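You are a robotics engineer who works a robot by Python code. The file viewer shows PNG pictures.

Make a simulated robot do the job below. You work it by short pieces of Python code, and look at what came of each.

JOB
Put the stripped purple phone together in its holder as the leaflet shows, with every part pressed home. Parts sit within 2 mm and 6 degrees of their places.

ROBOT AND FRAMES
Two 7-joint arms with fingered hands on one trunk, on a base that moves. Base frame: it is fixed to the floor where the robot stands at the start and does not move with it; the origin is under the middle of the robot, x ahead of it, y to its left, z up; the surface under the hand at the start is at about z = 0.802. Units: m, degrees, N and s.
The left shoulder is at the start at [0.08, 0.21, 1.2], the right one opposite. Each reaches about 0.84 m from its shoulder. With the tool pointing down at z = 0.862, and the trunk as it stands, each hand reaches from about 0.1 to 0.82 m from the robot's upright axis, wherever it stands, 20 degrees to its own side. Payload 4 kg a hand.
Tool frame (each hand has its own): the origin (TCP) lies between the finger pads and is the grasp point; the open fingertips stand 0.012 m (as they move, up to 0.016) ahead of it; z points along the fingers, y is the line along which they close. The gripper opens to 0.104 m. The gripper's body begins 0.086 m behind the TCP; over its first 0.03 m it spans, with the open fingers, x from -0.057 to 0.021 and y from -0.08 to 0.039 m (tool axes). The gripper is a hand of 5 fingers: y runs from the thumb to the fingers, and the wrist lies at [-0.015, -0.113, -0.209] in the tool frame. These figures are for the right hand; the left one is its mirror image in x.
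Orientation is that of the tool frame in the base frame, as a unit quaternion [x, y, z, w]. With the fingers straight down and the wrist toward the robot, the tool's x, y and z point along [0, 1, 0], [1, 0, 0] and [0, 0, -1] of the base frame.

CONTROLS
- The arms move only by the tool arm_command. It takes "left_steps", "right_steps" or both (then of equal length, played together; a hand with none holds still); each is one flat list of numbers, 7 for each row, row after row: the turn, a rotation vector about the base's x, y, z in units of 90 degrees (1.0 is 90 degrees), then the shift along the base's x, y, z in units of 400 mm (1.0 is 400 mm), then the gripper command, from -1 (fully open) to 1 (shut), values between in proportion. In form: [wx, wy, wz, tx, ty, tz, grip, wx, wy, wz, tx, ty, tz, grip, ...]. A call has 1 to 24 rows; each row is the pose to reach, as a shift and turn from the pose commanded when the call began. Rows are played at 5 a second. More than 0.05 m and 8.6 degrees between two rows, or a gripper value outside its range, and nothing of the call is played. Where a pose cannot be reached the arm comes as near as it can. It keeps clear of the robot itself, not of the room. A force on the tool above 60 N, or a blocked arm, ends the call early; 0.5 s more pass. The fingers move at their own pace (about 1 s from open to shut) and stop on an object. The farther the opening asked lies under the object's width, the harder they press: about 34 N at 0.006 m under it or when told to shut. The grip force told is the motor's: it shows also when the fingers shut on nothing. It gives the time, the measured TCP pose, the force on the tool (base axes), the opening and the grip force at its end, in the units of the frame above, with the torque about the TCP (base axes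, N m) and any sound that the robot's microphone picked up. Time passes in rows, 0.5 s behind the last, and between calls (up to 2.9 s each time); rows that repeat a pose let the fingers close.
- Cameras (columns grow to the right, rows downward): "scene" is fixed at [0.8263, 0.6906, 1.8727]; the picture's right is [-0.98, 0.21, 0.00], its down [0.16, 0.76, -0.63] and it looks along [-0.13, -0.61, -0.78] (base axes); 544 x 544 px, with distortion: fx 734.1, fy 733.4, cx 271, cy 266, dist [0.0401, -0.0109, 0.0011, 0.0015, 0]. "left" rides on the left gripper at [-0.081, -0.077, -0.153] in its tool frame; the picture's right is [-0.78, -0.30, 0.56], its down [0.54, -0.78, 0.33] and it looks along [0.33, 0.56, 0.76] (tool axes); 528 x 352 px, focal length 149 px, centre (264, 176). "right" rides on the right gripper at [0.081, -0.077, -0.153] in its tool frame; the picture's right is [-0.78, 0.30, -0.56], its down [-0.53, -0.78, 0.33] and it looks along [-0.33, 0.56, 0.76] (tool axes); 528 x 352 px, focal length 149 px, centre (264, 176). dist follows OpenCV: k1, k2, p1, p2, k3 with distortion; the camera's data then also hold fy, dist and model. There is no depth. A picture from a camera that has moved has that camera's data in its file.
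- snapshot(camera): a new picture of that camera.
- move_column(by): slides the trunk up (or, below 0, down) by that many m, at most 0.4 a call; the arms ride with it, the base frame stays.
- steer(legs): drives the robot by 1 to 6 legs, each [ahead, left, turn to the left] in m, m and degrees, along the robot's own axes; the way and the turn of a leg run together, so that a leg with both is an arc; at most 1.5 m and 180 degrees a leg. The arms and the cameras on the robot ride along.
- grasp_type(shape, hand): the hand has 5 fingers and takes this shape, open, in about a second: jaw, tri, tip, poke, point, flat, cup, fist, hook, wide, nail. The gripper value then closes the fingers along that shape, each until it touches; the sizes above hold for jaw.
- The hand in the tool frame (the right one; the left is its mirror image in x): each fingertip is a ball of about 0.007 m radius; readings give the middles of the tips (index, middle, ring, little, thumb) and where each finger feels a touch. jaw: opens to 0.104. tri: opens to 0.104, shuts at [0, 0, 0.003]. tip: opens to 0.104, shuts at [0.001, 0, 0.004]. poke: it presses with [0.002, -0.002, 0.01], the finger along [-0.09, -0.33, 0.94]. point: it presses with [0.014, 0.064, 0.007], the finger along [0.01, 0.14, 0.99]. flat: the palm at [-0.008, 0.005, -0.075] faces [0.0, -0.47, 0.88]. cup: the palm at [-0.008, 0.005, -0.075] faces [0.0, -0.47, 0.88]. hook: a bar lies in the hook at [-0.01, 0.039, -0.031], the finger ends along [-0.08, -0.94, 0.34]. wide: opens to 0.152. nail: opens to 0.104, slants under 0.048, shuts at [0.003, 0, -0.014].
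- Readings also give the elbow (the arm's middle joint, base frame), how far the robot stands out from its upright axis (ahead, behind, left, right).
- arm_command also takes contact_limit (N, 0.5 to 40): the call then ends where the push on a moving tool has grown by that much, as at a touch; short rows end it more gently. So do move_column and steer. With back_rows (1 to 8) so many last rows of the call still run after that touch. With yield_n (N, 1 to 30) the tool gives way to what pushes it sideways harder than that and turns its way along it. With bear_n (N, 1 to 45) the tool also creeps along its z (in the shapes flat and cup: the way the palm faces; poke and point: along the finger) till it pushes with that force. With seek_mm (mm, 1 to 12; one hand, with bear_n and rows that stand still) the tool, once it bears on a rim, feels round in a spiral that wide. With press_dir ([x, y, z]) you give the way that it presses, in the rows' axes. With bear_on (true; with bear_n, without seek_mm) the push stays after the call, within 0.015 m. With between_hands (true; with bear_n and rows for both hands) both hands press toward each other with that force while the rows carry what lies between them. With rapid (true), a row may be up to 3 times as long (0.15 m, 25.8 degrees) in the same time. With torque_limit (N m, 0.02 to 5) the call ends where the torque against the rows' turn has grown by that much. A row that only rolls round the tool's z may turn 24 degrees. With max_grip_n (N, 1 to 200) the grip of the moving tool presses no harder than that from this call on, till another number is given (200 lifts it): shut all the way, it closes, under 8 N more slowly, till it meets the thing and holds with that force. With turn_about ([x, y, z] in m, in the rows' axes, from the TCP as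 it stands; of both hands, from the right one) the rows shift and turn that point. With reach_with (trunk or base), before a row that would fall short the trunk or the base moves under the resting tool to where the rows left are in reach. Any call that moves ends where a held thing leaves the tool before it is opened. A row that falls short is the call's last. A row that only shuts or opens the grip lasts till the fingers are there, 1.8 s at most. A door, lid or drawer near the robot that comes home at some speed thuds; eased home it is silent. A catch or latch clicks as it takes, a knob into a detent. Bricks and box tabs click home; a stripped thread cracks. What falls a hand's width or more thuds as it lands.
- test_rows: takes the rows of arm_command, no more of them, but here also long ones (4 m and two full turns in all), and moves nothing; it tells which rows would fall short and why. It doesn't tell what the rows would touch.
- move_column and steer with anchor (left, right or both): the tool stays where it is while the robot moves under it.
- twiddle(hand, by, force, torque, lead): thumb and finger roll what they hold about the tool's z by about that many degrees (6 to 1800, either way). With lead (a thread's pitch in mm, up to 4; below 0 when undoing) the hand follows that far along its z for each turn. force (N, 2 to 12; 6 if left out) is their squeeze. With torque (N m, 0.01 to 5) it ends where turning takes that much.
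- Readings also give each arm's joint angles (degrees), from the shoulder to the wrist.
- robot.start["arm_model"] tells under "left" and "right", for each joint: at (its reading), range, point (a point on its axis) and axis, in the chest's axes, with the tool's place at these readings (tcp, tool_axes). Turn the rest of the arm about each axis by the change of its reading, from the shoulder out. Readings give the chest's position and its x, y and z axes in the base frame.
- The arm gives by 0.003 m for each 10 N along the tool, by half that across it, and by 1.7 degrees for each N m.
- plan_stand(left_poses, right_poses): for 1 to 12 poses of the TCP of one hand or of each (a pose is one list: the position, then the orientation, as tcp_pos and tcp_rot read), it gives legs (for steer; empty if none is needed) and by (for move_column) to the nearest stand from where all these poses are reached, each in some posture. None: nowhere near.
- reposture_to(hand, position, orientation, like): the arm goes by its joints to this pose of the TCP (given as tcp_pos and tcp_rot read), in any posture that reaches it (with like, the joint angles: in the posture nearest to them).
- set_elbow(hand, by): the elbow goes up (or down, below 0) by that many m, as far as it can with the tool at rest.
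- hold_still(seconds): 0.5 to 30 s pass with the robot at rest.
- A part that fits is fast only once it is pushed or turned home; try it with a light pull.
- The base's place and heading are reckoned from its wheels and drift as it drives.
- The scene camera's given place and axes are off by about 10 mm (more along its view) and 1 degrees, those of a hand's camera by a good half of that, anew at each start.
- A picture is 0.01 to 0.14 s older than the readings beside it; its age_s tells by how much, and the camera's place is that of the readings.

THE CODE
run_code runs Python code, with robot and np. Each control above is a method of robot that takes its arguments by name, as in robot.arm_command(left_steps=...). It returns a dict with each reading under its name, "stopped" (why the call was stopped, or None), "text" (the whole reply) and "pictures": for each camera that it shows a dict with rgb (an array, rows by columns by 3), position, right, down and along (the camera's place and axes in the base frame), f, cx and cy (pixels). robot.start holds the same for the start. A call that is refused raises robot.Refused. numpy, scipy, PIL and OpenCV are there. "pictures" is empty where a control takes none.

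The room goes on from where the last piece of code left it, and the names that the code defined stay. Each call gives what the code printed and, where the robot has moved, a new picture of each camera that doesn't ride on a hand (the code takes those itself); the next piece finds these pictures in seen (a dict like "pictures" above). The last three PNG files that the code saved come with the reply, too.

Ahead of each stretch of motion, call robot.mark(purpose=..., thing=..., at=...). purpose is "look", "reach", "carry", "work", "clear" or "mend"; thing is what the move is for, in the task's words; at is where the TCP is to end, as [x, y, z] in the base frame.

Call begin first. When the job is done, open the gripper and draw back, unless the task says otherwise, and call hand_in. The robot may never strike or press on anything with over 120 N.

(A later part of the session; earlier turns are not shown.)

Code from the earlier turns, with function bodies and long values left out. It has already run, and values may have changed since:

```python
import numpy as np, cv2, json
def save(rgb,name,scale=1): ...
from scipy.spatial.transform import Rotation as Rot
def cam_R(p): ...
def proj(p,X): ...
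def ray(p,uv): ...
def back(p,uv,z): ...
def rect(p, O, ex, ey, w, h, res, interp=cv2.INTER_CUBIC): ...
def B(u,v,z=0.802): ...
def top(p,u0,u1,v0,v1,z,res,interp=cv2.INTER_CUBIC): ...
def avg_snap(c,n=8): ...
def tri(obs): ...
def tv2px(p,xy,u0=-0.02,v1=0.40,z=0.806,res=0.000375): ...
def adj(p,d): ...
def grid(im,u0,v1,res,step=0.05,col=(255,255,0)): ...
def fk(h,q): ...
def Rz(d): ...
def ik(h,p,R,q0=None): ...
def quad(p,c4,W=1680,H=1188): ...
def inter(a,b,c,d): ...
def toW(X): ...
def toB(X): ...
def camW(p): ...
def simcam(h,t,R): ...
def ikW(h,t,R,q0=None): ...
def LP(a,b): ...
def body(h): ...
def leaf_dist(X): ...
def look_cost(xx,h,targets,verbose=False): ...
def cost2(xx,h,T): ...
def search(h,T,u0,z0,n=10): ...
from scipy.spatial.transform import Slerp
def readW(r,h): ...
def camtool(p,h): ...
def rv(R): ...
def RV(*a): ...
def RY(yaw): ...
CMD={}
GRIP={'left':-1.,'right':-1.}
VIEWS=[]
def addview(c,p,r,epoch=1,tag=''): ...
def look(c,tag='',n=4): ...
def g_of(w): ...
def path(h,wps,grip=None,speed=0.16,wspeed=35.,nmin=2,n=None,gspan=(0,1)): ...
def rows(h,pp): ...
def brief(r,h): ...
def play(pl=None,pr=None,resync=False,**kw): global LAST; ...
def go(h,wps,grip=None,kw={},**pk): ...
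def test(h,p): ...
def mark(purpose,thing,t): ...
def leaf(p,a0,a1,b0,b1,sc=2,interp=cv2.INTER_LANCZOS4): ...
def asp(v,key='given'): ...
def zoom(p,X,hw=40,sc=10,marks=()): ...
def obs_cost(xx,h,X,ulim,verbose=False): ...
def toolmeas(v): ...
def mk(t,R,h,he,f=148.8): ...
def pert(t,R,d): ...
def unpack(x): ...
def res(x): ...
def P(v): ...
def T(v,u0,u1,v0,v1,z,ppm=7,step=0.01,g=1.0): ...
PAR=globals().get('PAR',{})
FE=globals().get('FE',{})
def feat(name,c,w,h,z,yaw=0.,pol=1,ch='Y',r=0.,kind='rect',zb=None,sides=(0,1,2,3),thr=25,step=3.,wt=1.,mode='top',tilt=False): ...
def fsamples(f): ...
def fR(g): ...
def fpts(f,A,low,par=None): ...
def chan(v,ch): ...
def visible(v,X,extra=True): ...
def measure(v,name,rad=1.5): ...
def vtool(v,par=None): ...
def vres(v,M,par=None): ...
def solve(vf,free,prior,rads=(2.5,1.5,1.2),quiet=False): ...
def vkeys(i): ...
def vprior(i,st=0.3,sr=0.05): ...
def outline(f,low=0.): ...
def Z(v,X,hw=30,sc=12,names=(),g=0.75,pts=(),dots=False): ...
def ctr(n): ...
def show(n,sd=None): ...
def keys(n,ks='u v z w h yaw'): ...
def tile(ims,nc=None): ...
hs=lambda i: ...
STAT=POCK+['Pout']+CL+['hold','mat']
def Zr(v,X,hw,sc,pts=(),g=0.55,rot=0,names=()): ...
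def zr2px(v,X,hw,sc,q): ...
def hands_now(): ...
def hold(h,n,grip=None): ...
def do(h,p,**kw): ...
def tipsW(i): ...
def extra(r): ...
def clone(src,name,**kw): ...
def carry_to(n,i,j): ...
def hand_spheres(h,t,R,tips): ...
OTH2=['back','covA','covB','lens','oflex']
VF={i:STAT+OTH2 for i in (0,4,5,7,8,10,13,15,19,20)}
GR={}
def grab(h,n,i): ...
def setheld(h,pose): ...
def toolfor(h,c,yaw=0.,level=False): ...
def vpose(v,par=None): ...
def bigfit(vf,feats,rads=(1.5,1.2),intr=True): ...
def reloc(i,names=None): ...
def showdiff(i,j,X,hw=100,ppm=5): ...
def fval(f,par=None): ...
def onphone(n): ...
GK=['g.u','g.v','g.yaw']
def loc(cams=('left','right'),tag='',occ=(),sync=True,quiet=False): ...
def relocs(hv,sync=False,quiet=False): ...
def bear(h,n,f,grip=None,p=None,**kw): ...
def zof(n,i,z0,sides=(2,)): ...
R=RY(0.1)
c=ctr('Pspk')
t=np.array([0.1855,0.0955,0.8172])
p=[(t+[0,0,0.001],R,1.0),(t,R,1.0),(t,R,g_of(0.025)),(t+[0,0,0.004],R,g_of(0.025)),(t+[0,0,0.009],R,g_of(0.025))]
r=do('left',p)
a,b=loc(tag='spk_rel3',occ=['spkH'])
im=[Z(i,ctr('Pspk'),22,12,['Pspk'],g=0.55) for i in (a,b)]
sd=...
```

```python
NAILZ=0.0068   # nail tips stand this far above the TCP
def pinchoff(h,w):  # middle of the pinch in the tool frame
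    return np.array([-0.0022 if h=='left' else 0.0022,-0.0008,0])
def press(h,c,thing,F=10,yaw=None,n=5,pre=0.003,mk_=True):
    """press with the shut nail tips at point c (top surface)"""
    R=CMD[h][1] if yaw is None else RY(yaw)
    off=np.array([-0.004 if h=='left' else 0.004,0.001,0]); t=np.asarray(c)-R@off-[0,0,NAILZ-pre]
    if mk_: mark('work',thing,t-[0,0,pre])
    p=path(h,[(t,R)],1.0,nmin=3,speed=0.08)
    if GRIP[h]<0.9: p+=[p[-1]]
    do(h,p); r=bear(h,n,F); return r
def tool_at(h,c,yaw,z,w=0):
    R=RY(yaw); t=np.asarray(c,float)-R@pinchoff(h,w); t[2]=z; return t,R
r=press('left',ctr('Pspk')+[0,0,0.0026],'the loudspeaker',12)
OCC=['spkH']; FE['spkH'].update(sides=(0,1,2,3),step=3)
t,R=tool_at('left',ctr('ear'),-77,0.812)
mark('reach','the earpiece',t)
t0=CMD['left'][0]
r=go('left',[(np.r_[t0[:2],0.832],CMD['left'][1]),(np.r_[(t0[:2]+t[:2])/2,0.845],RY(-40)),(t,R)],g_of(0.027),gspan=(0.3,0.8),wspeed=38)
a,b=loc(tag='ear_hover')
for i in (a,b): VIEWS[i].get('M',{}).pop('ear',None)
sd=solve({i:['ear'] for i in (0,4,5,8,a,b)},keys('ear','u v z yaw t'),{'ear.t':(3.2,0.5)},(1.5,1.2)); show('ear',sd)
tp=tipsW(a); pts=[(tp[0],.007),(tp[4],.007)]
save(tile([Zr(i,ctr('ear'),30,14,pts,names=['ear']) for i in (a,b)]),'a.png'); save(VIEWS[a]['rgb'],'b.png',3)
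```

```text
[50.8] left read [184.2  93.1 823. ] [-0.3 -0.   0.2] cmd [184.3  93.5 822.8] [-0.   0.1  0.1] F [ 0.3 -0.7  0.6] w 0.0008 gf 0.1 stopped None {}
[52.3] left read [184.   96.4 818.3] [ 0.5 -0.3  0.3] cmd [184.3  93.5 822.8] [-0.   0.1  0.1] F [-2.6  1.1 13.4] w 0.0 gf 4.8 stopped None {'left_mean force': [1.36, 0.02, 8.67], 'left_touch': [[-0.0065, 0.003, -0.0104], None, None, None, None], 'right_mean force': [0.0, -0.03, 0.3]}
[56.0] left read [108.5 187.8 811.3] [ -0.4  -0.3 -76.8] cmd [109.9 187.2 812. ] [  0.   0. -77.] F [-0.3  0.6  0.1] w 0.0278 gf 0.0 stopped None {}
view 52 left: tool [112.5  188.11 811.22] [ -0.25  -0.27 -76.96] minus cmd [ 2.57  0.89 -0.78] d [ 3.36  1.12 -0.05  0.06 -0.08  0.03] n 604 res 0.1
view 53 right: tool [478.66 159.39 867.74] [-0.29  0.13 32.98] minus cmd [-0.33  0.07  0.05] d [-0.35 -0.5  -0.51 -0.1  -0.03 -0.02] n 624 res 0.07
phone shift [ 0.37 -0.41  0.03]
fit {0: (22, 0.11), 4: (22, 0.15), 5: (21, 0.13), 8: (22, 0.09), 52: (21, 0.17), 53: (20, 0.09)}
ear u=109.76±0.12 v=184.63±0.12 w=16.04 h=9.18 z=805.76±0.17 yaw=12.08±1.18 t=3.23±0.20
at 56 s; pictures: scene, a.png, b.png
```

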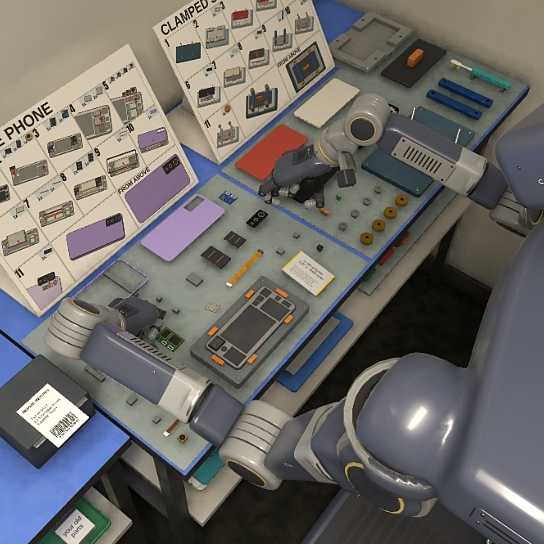

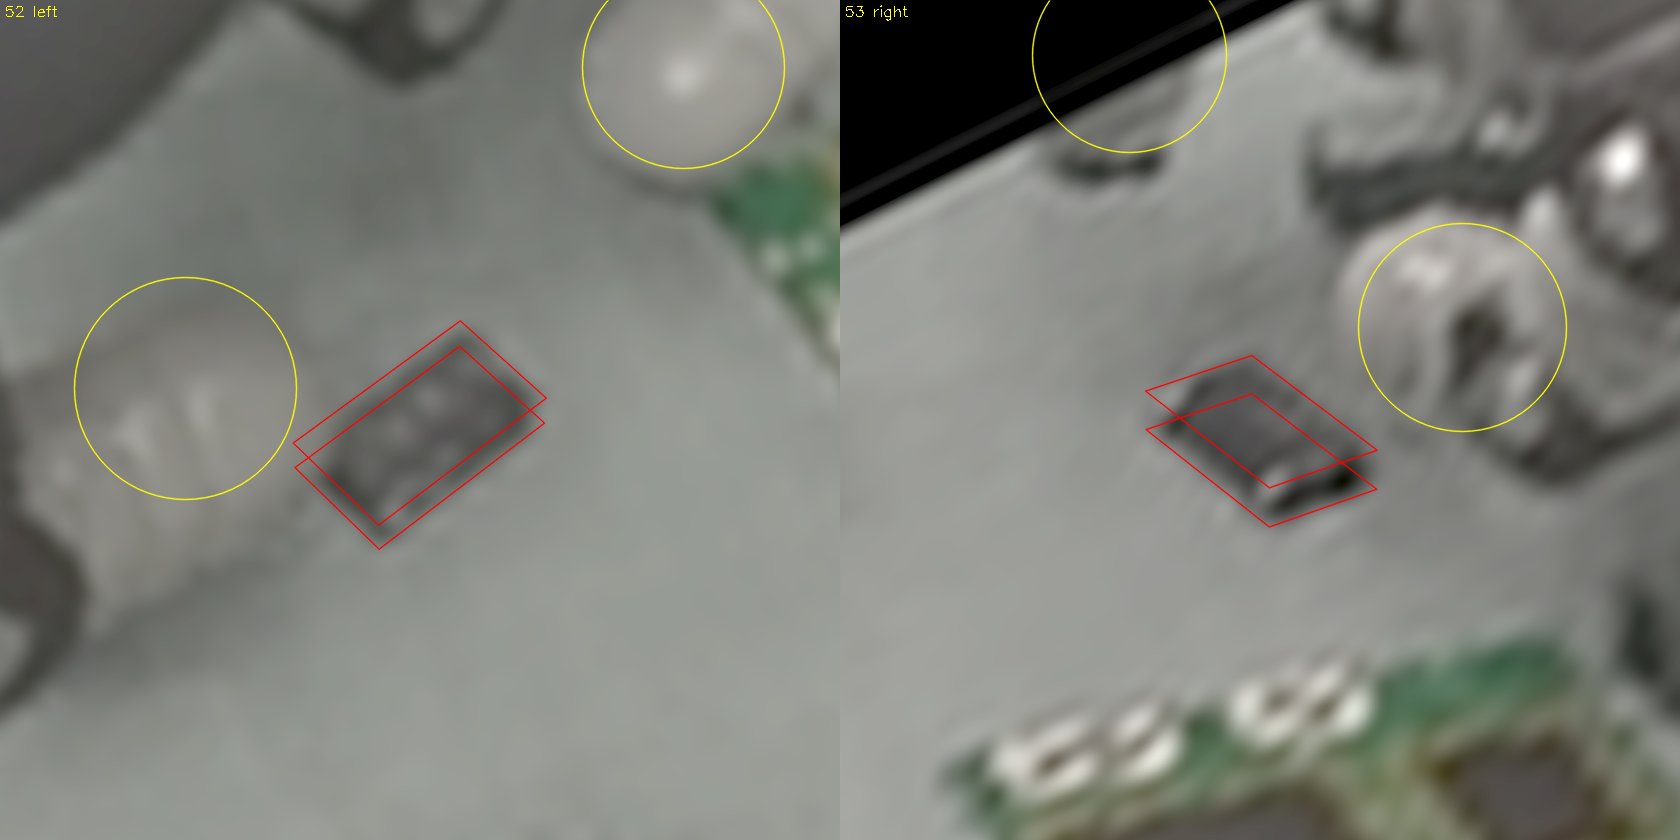

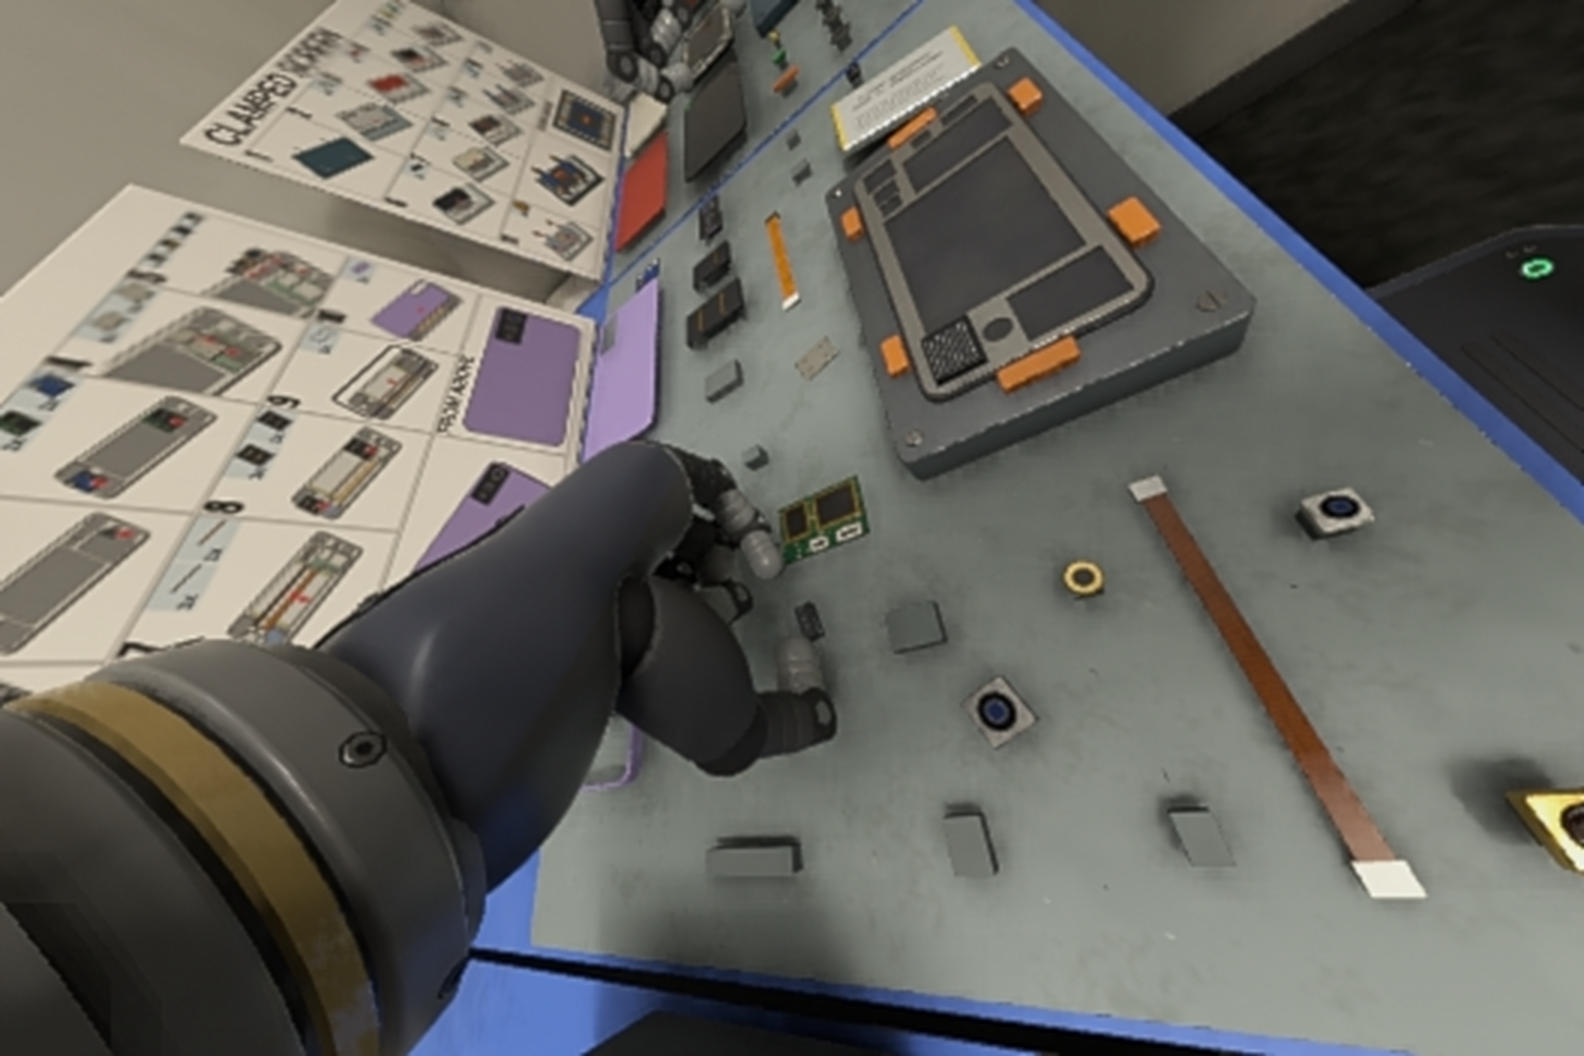

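```python
PERVIEW=False
_measure,_vres=measure,vres
def setg(v):
    if PERVIEW: PAR.update(dict(zip(GK,v.get('g',[0,0,0]))))
def measure(v,name,rad=1.5): setg(v); return _measure(v,name,rad)
def vres(v,M,par=None): setg(v); return _vres(v,M,par)
def refit(feats=None):
    global PERVIEW
    g0=[PAR[k] for k in GK]; PERVIEW=True
    try: sd=bigfit(VF,feats or STAT+OTH2,intr=False)
    finally: PERVIEW=False; PAR.update(dict(zip(GK,g0)))
    print({i:np.round([PAR[k] for k in vkeys(i)],2).tolist() for i in VF if i}); return sd
feat('bflex',(72.5,58.8),84,6.5,805,0.8,pol=1,ch='RB',sides=(1,3),step=4,r=2,thr=15,wt=0.7)
solve({i:['bflex'] for i in (0,4,21,52)},keys('bflex','v z h yaw'),{},(2.5,1.5)); show('bflex')
OTH2=['back','covA','covB','lens','oflex','bflex']
for i in (0,4,5,7,8,10,13,15,19,20,21,31,52,53): VF[i]=STAT+OTH2
sd=refit()
for n in ['Pspk','Pbat','PcL','mat','hold']+OTH2: show(n,sd)
```

```text
fit {0: (42, 0.06), 4: (41, 0.08), 21: (26, 0.17), 52: (42, 0.09)}
bflex u=72.50 v=58.58 w=84.00 h=5.65 z=805.39 yaw=1.01 t=0.00
fit {0: (797, 0.06), 4: (736, 0.08), 5: (753, 0.06), 7: (418, 0.08), 8: (648, 0.07), 10: (301, 0.06), 13: (171, 0.1), 15: (126, 0.06), 19: (189, 0.08), 20: (645, 0.07), 6: (39, 0.04), 21: (562, 0.08), 31: (567, 0.07), 52: (650, 0.09), 53: (616, 0.06)}
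left ['0.49±0.38', '1.53±0.38', '-1.11±0.70', '-0.18±0.04', '0.09±0.03', '0.12±0.09', '148.80±0.00', '263.50±0.00', '175.50±0.00', '0.16±0.02']
right ['0.09±0.59', '-3.51±0.57', '-6.29±0.75', '-0.20±0.05', '0.01±0.05', '-0.51±0.09', '148.80±0.00', '263.50±0.00', '175.50±0.00', '0.08±0.02']
{4: [0.71, -0.4, 0.25, -0.06, -0.02, -0.02], 5: [-0.5, -0.38, 0.3, 0.03, -0.02, 0.02], 7: [0.5, -0.17, -0.76, -0.14, -0.01, -0.03], 8: [0.32, 0.38, 0.08, 0.02, 0.01, -0.0], 10: [-0.27, -0.47, -0.14, -0.02, -0.01, 0.01], 13: [0.55, 0.19, -0.24, -0.04, -0.06, -0.01], 15: [-0.72, 0.14, -0.6, 0.05, -0.01, 0.0], 19: [-0.4, 0.36, -0.12, 0.01, -0.04, 0.03], 20: [0.1, 0.4, 0.12, 0.02, 0.01, 0.01], 6: [-0.05, 0.15, 0.07, 0.0, 0.0, -0.0], 21: [-0.29, -0.16, 0.84, 0.06, 0.07, -0.0], 31: [-0.01, -0.77, 0.8, 0.11, 0.03, 0.02], 52: [1.05, 0.31, -0.05, 0.05, -0.03, 0.01], 53: [-0.18, -0.24, -0.41, -0.07, -0.02, -0.02]}
Pspk u=186.93±0.35 v=95.38±0.33 w=24.65±0.11 h=19.59±0.08 z=824.05±0.67 yaw=0.20±0.08 t=0.00
Pbat u=243.52±0.36 v=73.04±0.34 w=82.64±0.10 h=58.56±0.07 z=824.05±0.67 yaw=0.20±0.08 t=0.00
PcL u=321.48±0.37 v=96.32±0.39 w=16.57±0.06 h=16.62±0.06 z=824.05±0.67 yaw=0.20±0.08 t=0.00
mat u=251.48±0.34 v=183.73±0.34 w=515.58±0.54 h=372.45±0.41 z=801.36±0.67 yaw=0.18±0.08 t=0.00
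hold u=251.42±0.37 v=73.48±0.35 w=200.23±0.38 h=107.25±0.18 z=820.39±0.72 yaw=0.18±0.08 t=0.00
back u=353.97±0.43 v=324.95±1.45 w=165.61±0.41 h=79.00±2.70 z=810.69±0.73 yaw=0.14±0.14 t=0.00
covA u=334.25±0.37 v=223.39±1.38 w=30.14±0.08 h=49.45±2.69 z=813.57±0.69 yaw=0.19±0.13 t=0.00
covB u=389.22±0.40 v=223.42±1.39 w=23.75±0.25 h=35.46±2.69 z=813.74±0.70 yaw=0.21±0.16 t=0.00
lens u=457.16±0.46 v=223.85±1.41 w=45.22±0.30 h=21.68±2.69 z=811.56±0.69 yaw=0.14±0.23 t=0.00
oflex u=353.41±3.00 v=169.34±0.43 w=89.99±3.00 h=9.01±0.03 z=805.22±0.68 yaw=2.49±0.09 t=0.00
bflex u=72.49±3.00 v=59.20±0.38 w=84.00±3.00 h=5.64±0.06 z=805.33±0.70 yaw=1.10±0.11 t=0.00
at 56 s; pictures: none, as the robot has not moved
```

```python
def seat(n,pn,z):
    onphone(n); f=FE[n]
    for k in ('u','v'): PAR[f['k'][k]]=PAR[FE[pn]['k'][k]]
    PAR[f['k']['z']]=z; PAR[f['k']['rx']]=0.; PAR[f['k']['ry']]=0.
seat('spkH','Pspk',826.65)
relocs([52,53],sync=True)
sd=solve({i:['ear'] for i in (0,4,5,8,52,53)},keys('ear','u v z yaw t'),{'ear.t':(3.2,0.5)},(1.5,1.2)); show('ear',sd)
def pick_down(h,n,yaw,thing,zs=0.8023,F=3,dxy=(0,0),check=True):
    t,R=tool_at(h,ctr(n)+[dxy[0],dxy[1],0],yaw,zs-NAILZ+0.005)
    mark('reach',thing,t-[0,0,0.005])
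    p=path(h,[(t,R)],nmin=3,speed=0.05); p+=[p[-1]]*5
    r=bear(h,0,F,p=p)
    vs=loc(tag=n+'_down',sync=False); i=vs[0 if h=='left' else 1]
    tp=tipsW(i); t1,R1=vtool(VIEWS[i]); print('part in tool frame',((ctr(n)-t1)@R1*1000).round(1),'tips',r[h+'_fingertips'][0],r[h+'_fingertips'][4])
    return vs
def shut(h,F=3,gn=5):
    r=bear(h,2,F,grip=1.0,max_grip_n=gn); print(r[h+'_fingertips'][0],r[h+'_fingertips'][4]); return r
def lift(h,n=3,dz=0.008):
    t=CMD[h][0].copy(); r=do(h,[(t+[0,0,dz*k],CMD[h][1],GRIP[h]) for k in range(1,n+1)]); print(r[h+'_fingertips'][0],r[h+'_fingertips'][4]); return r
def tipim(vs,X,h,names,hw=30,sc=14):
    i=[j for j in vs if VIEWS[j]['cam']==h][0]; tp=tipsW(i); pts=[(tp[0],.007),(tp[4],.007)]
    return [Zr(j,X,hw,sc,pts,names=names) for j in vs]
vs=pick_down('left','ear',fval(FE['ear'])['yaw']-90,'the earpiece')
save(tile(tipim(vs,ctr('ear'),'left',['ear'])),'a.png')
```

```text
view 52 left: tool [110.18 187.3  811.21] [ -0.29  -0.23 -76.97] minus cmd [-2.32 -0.81 -0.01] d [ 1.04  0.31 -0.07  0.05 -0.03  0.02] n 610 res 0.09
view 53 right: tool [478.83 159.65 867.84] [-0.26  0.13 32.98] minus cmd [0.17 0.26 0.1 ] d [-0.18 -0.24 -0.41 -0.07 -0.02 -0.02] n 624 res 0.07
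phone shift [ 0.36 -0.4   0.02]
fit {0: (22, 0.09), 4: (22, 0.14), 5: (21, 0.11), 8: (22, 0.08), 52: (18, 0.17), 53: (20, 0.07)}
ear u=108.17±0.12 v=185.44±0.12 w=16.04 h=9.18 z=805.83±0.17 yaw=12.04±1.20 t=3.26±0.20
[57.9] left read [109.  187.3 799.5] [  0.6   0.1 -78.1] cmd [108.5 187.8 800.5] [  0.   0. -78.] F [-0.  -1.6  4.5] w 0.0281 gf 0.1 stopped None {'left_mean force': [-1.7, 1.15, 4.25], 'left_touch': [[0.0031, 0.037, -0.0128], None, None, None, None], 'right_mean force': [0.04, -0.16, -0.03]}
view 54 left: tool [108.53 187.4  798.76] [ 5.20e-01  1.00e-02 -7.81e+01] minus cmd [ 0.03 -0.36  1.01] d [ 0.14  0.16  0.13 -0.03  0.01  0.03] n 576 res 0.09
view 55 right: tool [479.02 159.44 868.02] [-0.23  0.12 32.98] minus cmd [ 0.19 -0.22  0.17] d [-0.18 -0.24 -0.35 -0.06 -0.02 -0.02] n 619 res 0.07
phone shift [ 0.39 -0.41  0.02]
part in tool frame [-1.8 -0.7 -7.1] tips [-0.0025, 0.0218, -0.0138] [-0.0014, -0.0221, -0.0154]
at 58 s; pictures: scene, a.png
```

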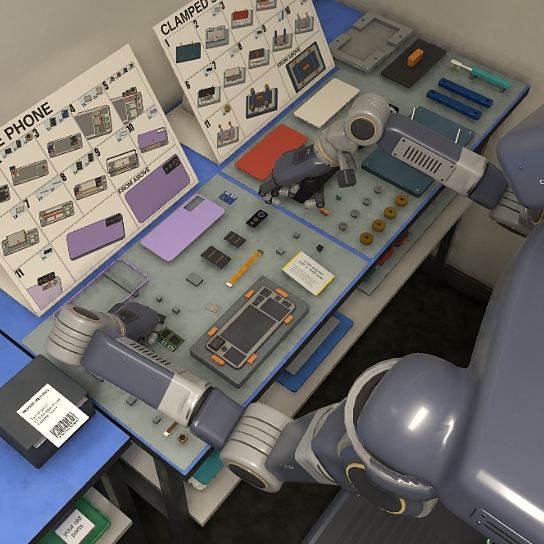

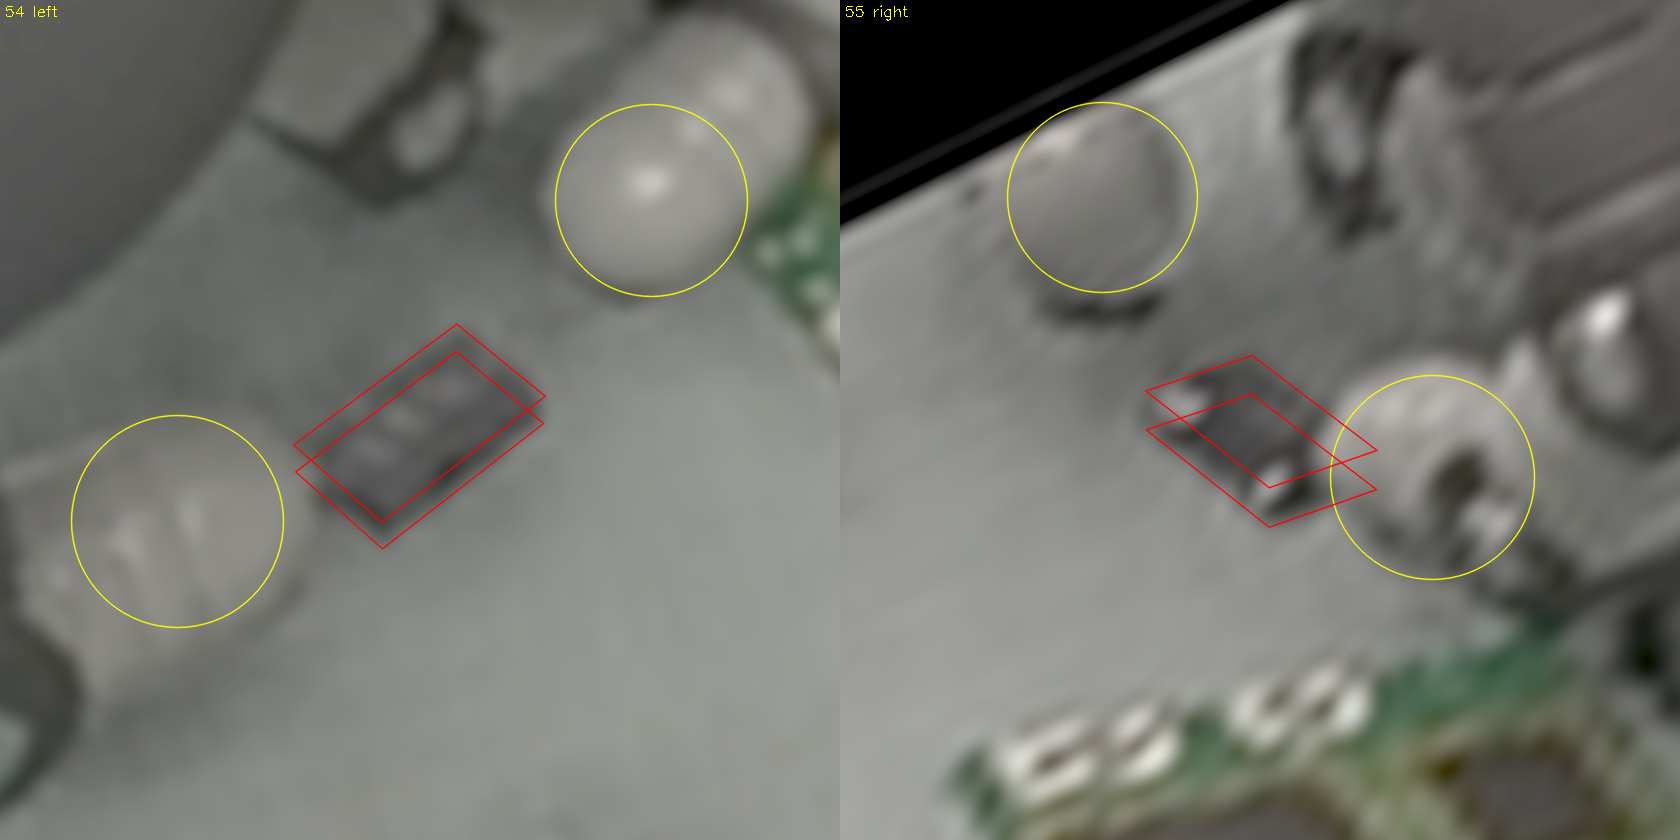

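```python
CMD['left']=(np.r_[vtool(VIEWS[54])[0][:2],0.7972],vtool(VIEWS[54])[1])
t,R=tool_at('left',ctr('ear'),-83.5,0.7995)
mark('mend','the earpiece',np.r_[t[:2],0.7955])
r=go('left',[(t,R)],g_of(0.022),n=2)
r=bear('left',5,3)
vs=loc(tag='ear_down',sync=False)
t1,R1=vtool(VIEWS[vs[0]]); print('part in tool frame',((ctr('ear')-t1)@R1*1000).round(1),r['left_fingertips'])
save(tile(tipim(vs,ctr('ear'),'left',['ear'])),'a.png')
```

```text
[58.8] left read [106.6 188.5 801.6] [ -0.4   0.1 -83.3] cmd [108.7 187.7 799.5] [ -0.    0.  -83.5] F [0.2 0.6 0.3] w 0.0214 gf 0.1 stopped None {}
[60.1] left read [105.5 186.9 794.8] [ -0.3   0.2 -83.1] cmd [108.7 187.7 799.5] [ -0.    0.  -83.5] F [0.1 0.3 1.3] w 0.0219 gf 0.0 stopped None {'left_mean force': [0.03, 0.1, 0.28], 'left_touch': [[-0.0071, 0.0131, -0.007], None, None, None, None], 'right_mean force': [-0.03, 0.01, 0.04]}
view 56 left: tool [107.66 187.8  794.65] [ -0.44   0.17 -83.15] minus cmd [-1.05  0.08 -0.  ] d [ 1.39  0.46  0.13 -0.06  0.01  0.05] n 593 res 0.09
view 57 right: tool [478.82 159.61 867.86] [-0.26  0.13 32.98] minus cmd [-0.   -0.05  0.01] d [-0.18 -0.28 -0.39 -0.07 -0.02 -0.02] n 622 res 0.07
phone shift [ 0.39 -0.41  0.02]
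part in tool frame [ -2.4   0.1 -11.2] [[-0.0036, 0.0178, -0.0139], [0.0089, -0.0034, -0.0482], [0.0249, -0.0068, -0.0554], [0.0361, -0.0074, -0.0615], [-0.0023, -0.0189, -0.0147]]
at 60 s; pictures: scene, a.png
```

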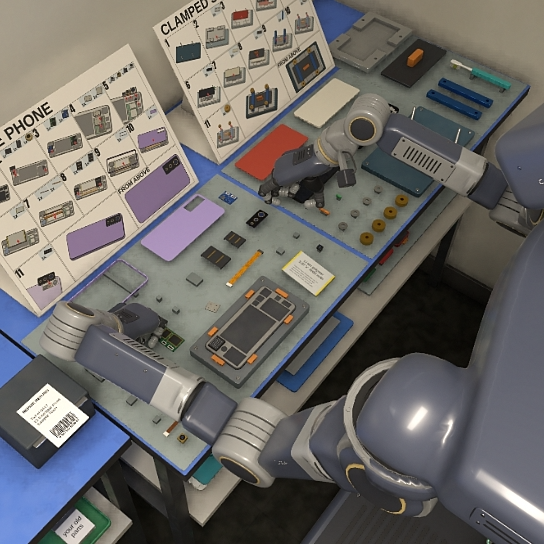

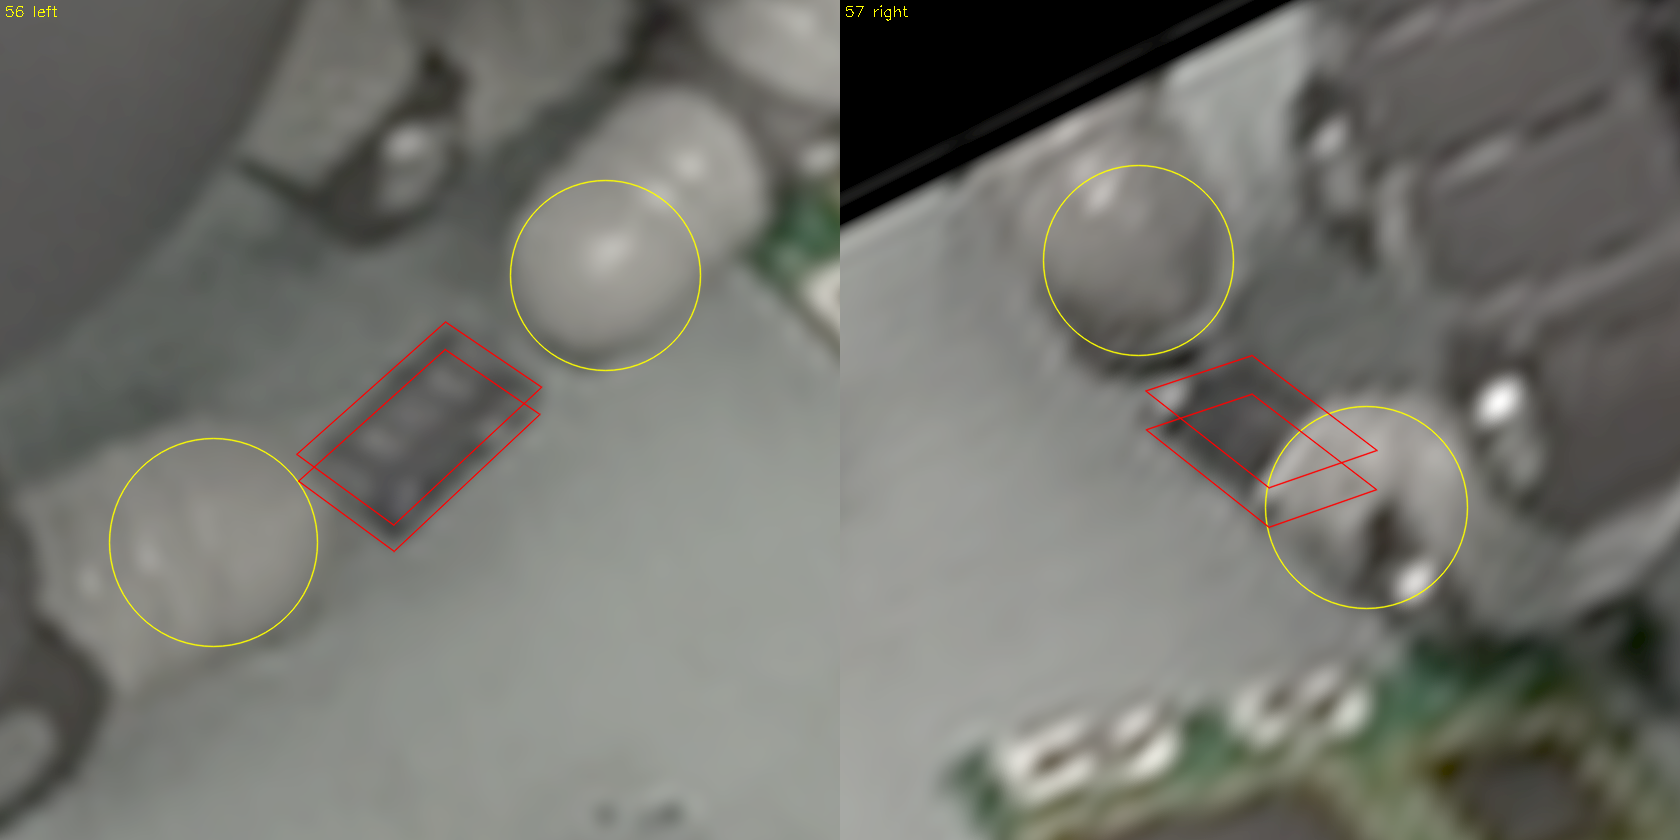

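```python
mark('reach','the earpiece',CMD['left'][0])
shut('left',2.5)
v0=loc(tag='ear_shut',sync=False)
clone('ear','earH'); PAR['earH.yaw']=7.
sd=solve({v0[0]:['earH']},keys('earH','u v yaw'),{},(2.5,1.5,1.2)); show('earH',sd); grab('left','earH',v0[0])
im=[Z(v0[0],ctr('earH'),18,22,['earH'],dots=True,g=0.55)]
mark('carry','the earpiece',CMD['left'][0]+[0,0,0.024])
lift('left',3)
vs=loc(tag='ear_lift'); setheld('left',vtool(VIEWS[vs[0]])); show('earH')
sd=solve({vs[0]:['earH']},keys('earH','u v yaw'),{},(2.5,1.5,1.2)); show('earH',sd); grab('left','earH',vs[0])
im+=[Z(vs[0],ctr('earH'),18,22,['earH'],dots=True,g=0.55),Z(v0[0],ctr('ear'),18,22,[],g=0.55),Z(vs[0],ctr('earH'),18,22,[],g=0.55)]
save(tile(im,2),'a.png')
```

```text
[61.6] left read [105.4 187.1 795. ] [ -0.3   0.2 -83. ] cmd [108.7 187.7 794.6] [ -0.    0.  -83.5] F [-0.5  0.   3. ] w 0.0115 gf 5.1 stopped None {'left_mean force': [0.21, 0.39, 1.97], 'left_touch': [[-0.0015, 0.007, -0.0089], None, None, None, [0.001, -0.009, -0.0087]], 'right_mean force': [0.07, -0.1, 0.09]}
[-0.0025, 0.0121, -0.0141] [-0.0014, -0.0152, -0.0156]
view 58 left: tool [107.5  188.   794.95] [ -0.45   0.21 -83.12] minus cmd [-1.21  0.28  0.95] d [ 1.36  0.43  0.24 -0.05  0.03  0.02] n 581 res 0.1
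view 59 right: tool [478.85 159.5  867.91] [-0.24  0.13 32.98] minus cmd [ 0.02 -0.15  0.07] d [-0.19 -0.29 -0.34 -0.06 -0.02 -0.02] n 619 res 0.07
phone shift [ 0.37 -0.41  0.02]
fit {58: (12, 0.17)}
earH u=108.21±9.84 v=185.47±1.78 w=16.04 h=9.18 z=805.83 yaw=10.29±2.03 t=3.26
in hand [ -2.62   0.32 -10.88] yaw 93.4
[62.6] left read [107.1 189.2 816.9] [ -0.3   0.2 -83.1] cmd [108.7 187.7 818. ] [ -0.    0.  -83.5] F [ 0.  -0.1  0.2] w 0.0111 gf 5.1 stopped None {'left_touch': [[0.0015, 0.0069, -0.0074], None, None, None, [0.0012, -0.0084, -0.0073]]}
[-0.0025, 0.0121, -0.0141] [-0.0014, -0.0152, -0.0156]
view 60 left: tool [107.02 189.13 817.02] [ -0.49   0.17 -83.17] minus cmd [-1.7   1.41 -0.98] d [ 0.17  0.51 -0.21 -0.11  0.01  0.02] n 615 res 0.08
view 61 right: tool [478.87 159.68 867.9 ] [-0.25  0.12 32.98] minus cmd [0.05 0.03 0.05] d [-0.2  -0.28 -0.35 -0.06 -0.02 -0.01] n 623 res 0.07
phone shift [ 0.37 -0.42  0.03]
earH u=107.73 v=186.62 w=16.04 h=9.18 z=827.91 yaw=10.24 t=3.26 rx=-0.05 ry=0.01
fit {60: (13, 0.15)}
earH u=108.59±0.45 v=186.14±0.17 w=16.04 h=9.18 z=827.91 yaw=11.30±2.29 t=3.26 rx=-0.05 ry=0.01
in hand [ -3.19   1.12 -10.88] yaw 94.47
at 63 s; pictures: scene, a.png
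```

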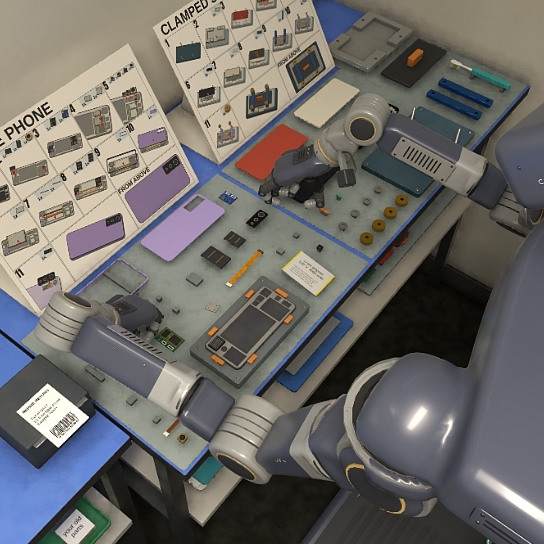

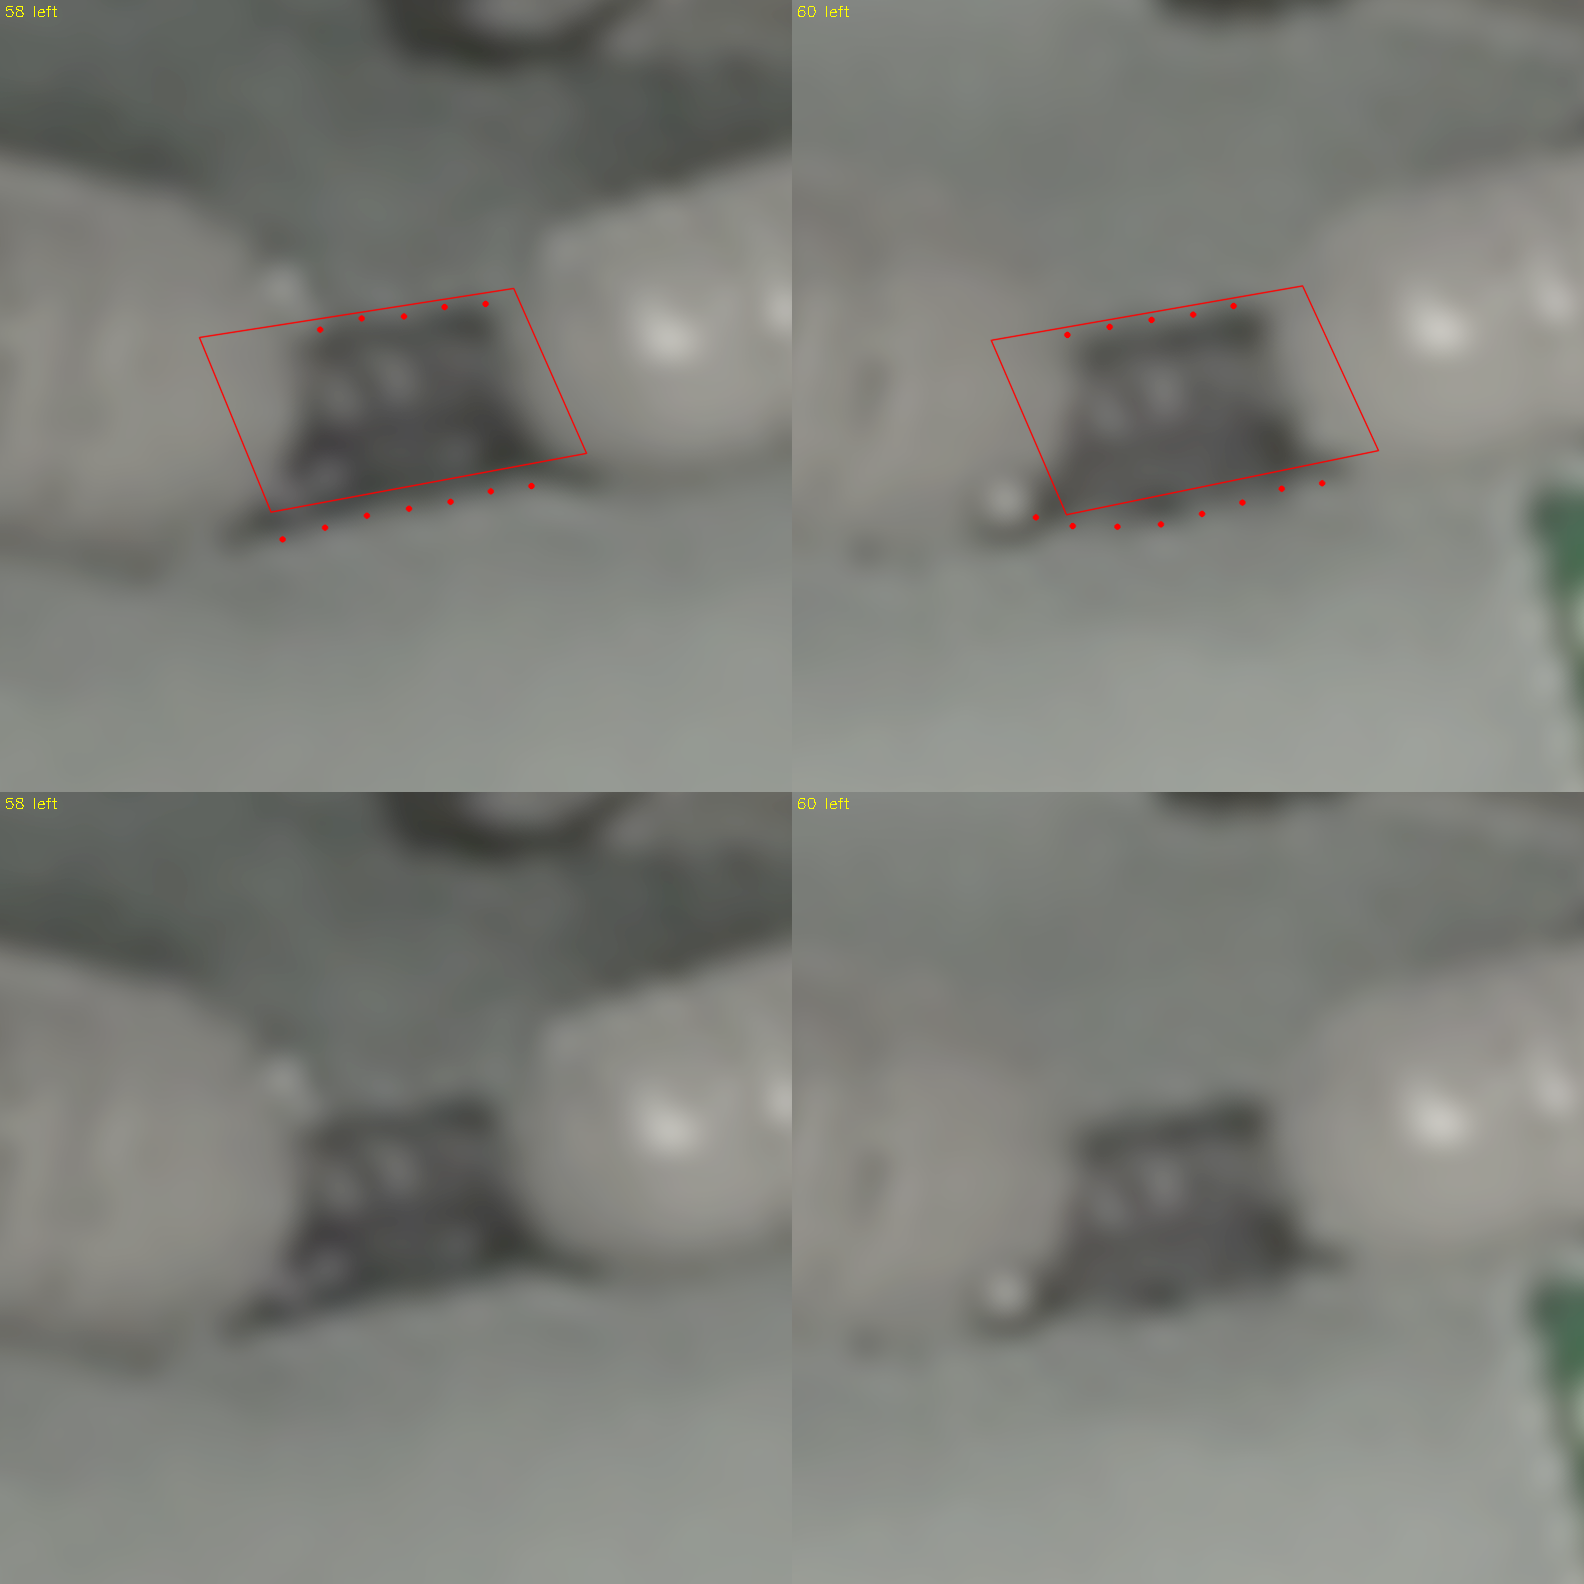

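```python
n_,c_,R_=GR['left']; GR['left']=(n_,np.array([-0.0029,-0.001,-0.0107]),RY(0).T@Rz(93.8))
def over(h,c,yaw,thing,via=None,up=0.02,clear=0.006,speed=0.13,wspeed=38):
    """c: where the held part's top centre is to be when the nails touch"""
    t,R=toolfor(h,np.asarray(c)+[0,0,clear],yaw); mark('carry',thing,t-[0,0,clear])
    t0,R0=CMD[h]; Rm=Rot.from_matrix([R0,R]).mean().as_matrix(); zz=max(t0[2],t[2])+up
    sl=Slerp([0,1],Rot.from_matrix([R0,R]))
    wps=via or [(np.r_[t0[:2]*.8+t[:2]*.2,zz-0.003],sl(.2).as_matrix()),(np.r_[t0[:2]*.2+t[:2]*.8,zz-0.003],sl(.85).as_matrix())]
    r=go(h,wps+[(t,R)],speed=speed,wspeed=wspeed)
    setheld(h,readW(r,h)); vs=loc(tag='over',occ=[GR[h][0]]); i=vs[0 if h=='left' else 1]
    setheld(h,vtool(VIEWS[i])); show(GR[h][0]); return vs
vs=over('left',ctr('Pear')+[0,0,0.0037],90+fval(FE['Pear'])['yaw'],'the earpiece'); show('Pear')
save(tile([Z(i,ctr('Pear'),22,19,nm,g=0.55) for nm in ([],['earH','Pear']) for i in vs],2),'a.png')
```

```text
[65.8] left read [321.8  52.2 825.1] [ 0.1 -0.  -3.8] cmd [322.1  54.5 823.1] [ 0.  -0.  -3.6] F [-0.1  0.8  0.1] w 0.0111 gf 4.7 stopped None {'left_touch': [[0.0011, 0.0077, -0.0089], None, None, None, [0.0006, -0.0089, -0.0082]]}
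view 62 left: tool [321.7   52.94 824.27] [ 0.18  0.05 -3.79] minus cmd [-0.38 -1.57  1.21] d [-0.33 -0.22 -0.6   0.05  0.02  0.01] n 340 res 0.08
view 63 right: tool [478.99 159.69 867.81] [-0.3   0.13 32.97] minus cmd [ 0.12  0.01 -0.09] d [-0.27 -0.21 -0.28 -0.1  -0.04 -0.03] n 264 res 0.08
phone shift [ 0.25 -0.35  0.04]
earH u=324.53 v=51.72 w=16.04 h=9.18 z=834.96 yaw=90.01 t=3.26 rx=0.04 ry=-0.18
Pear u=324.80 v=53.42 w=9.57 h=16.58 z=824.05 yaw=0.22 t=0.00
at 66 s; pictures: scene, a.png
```

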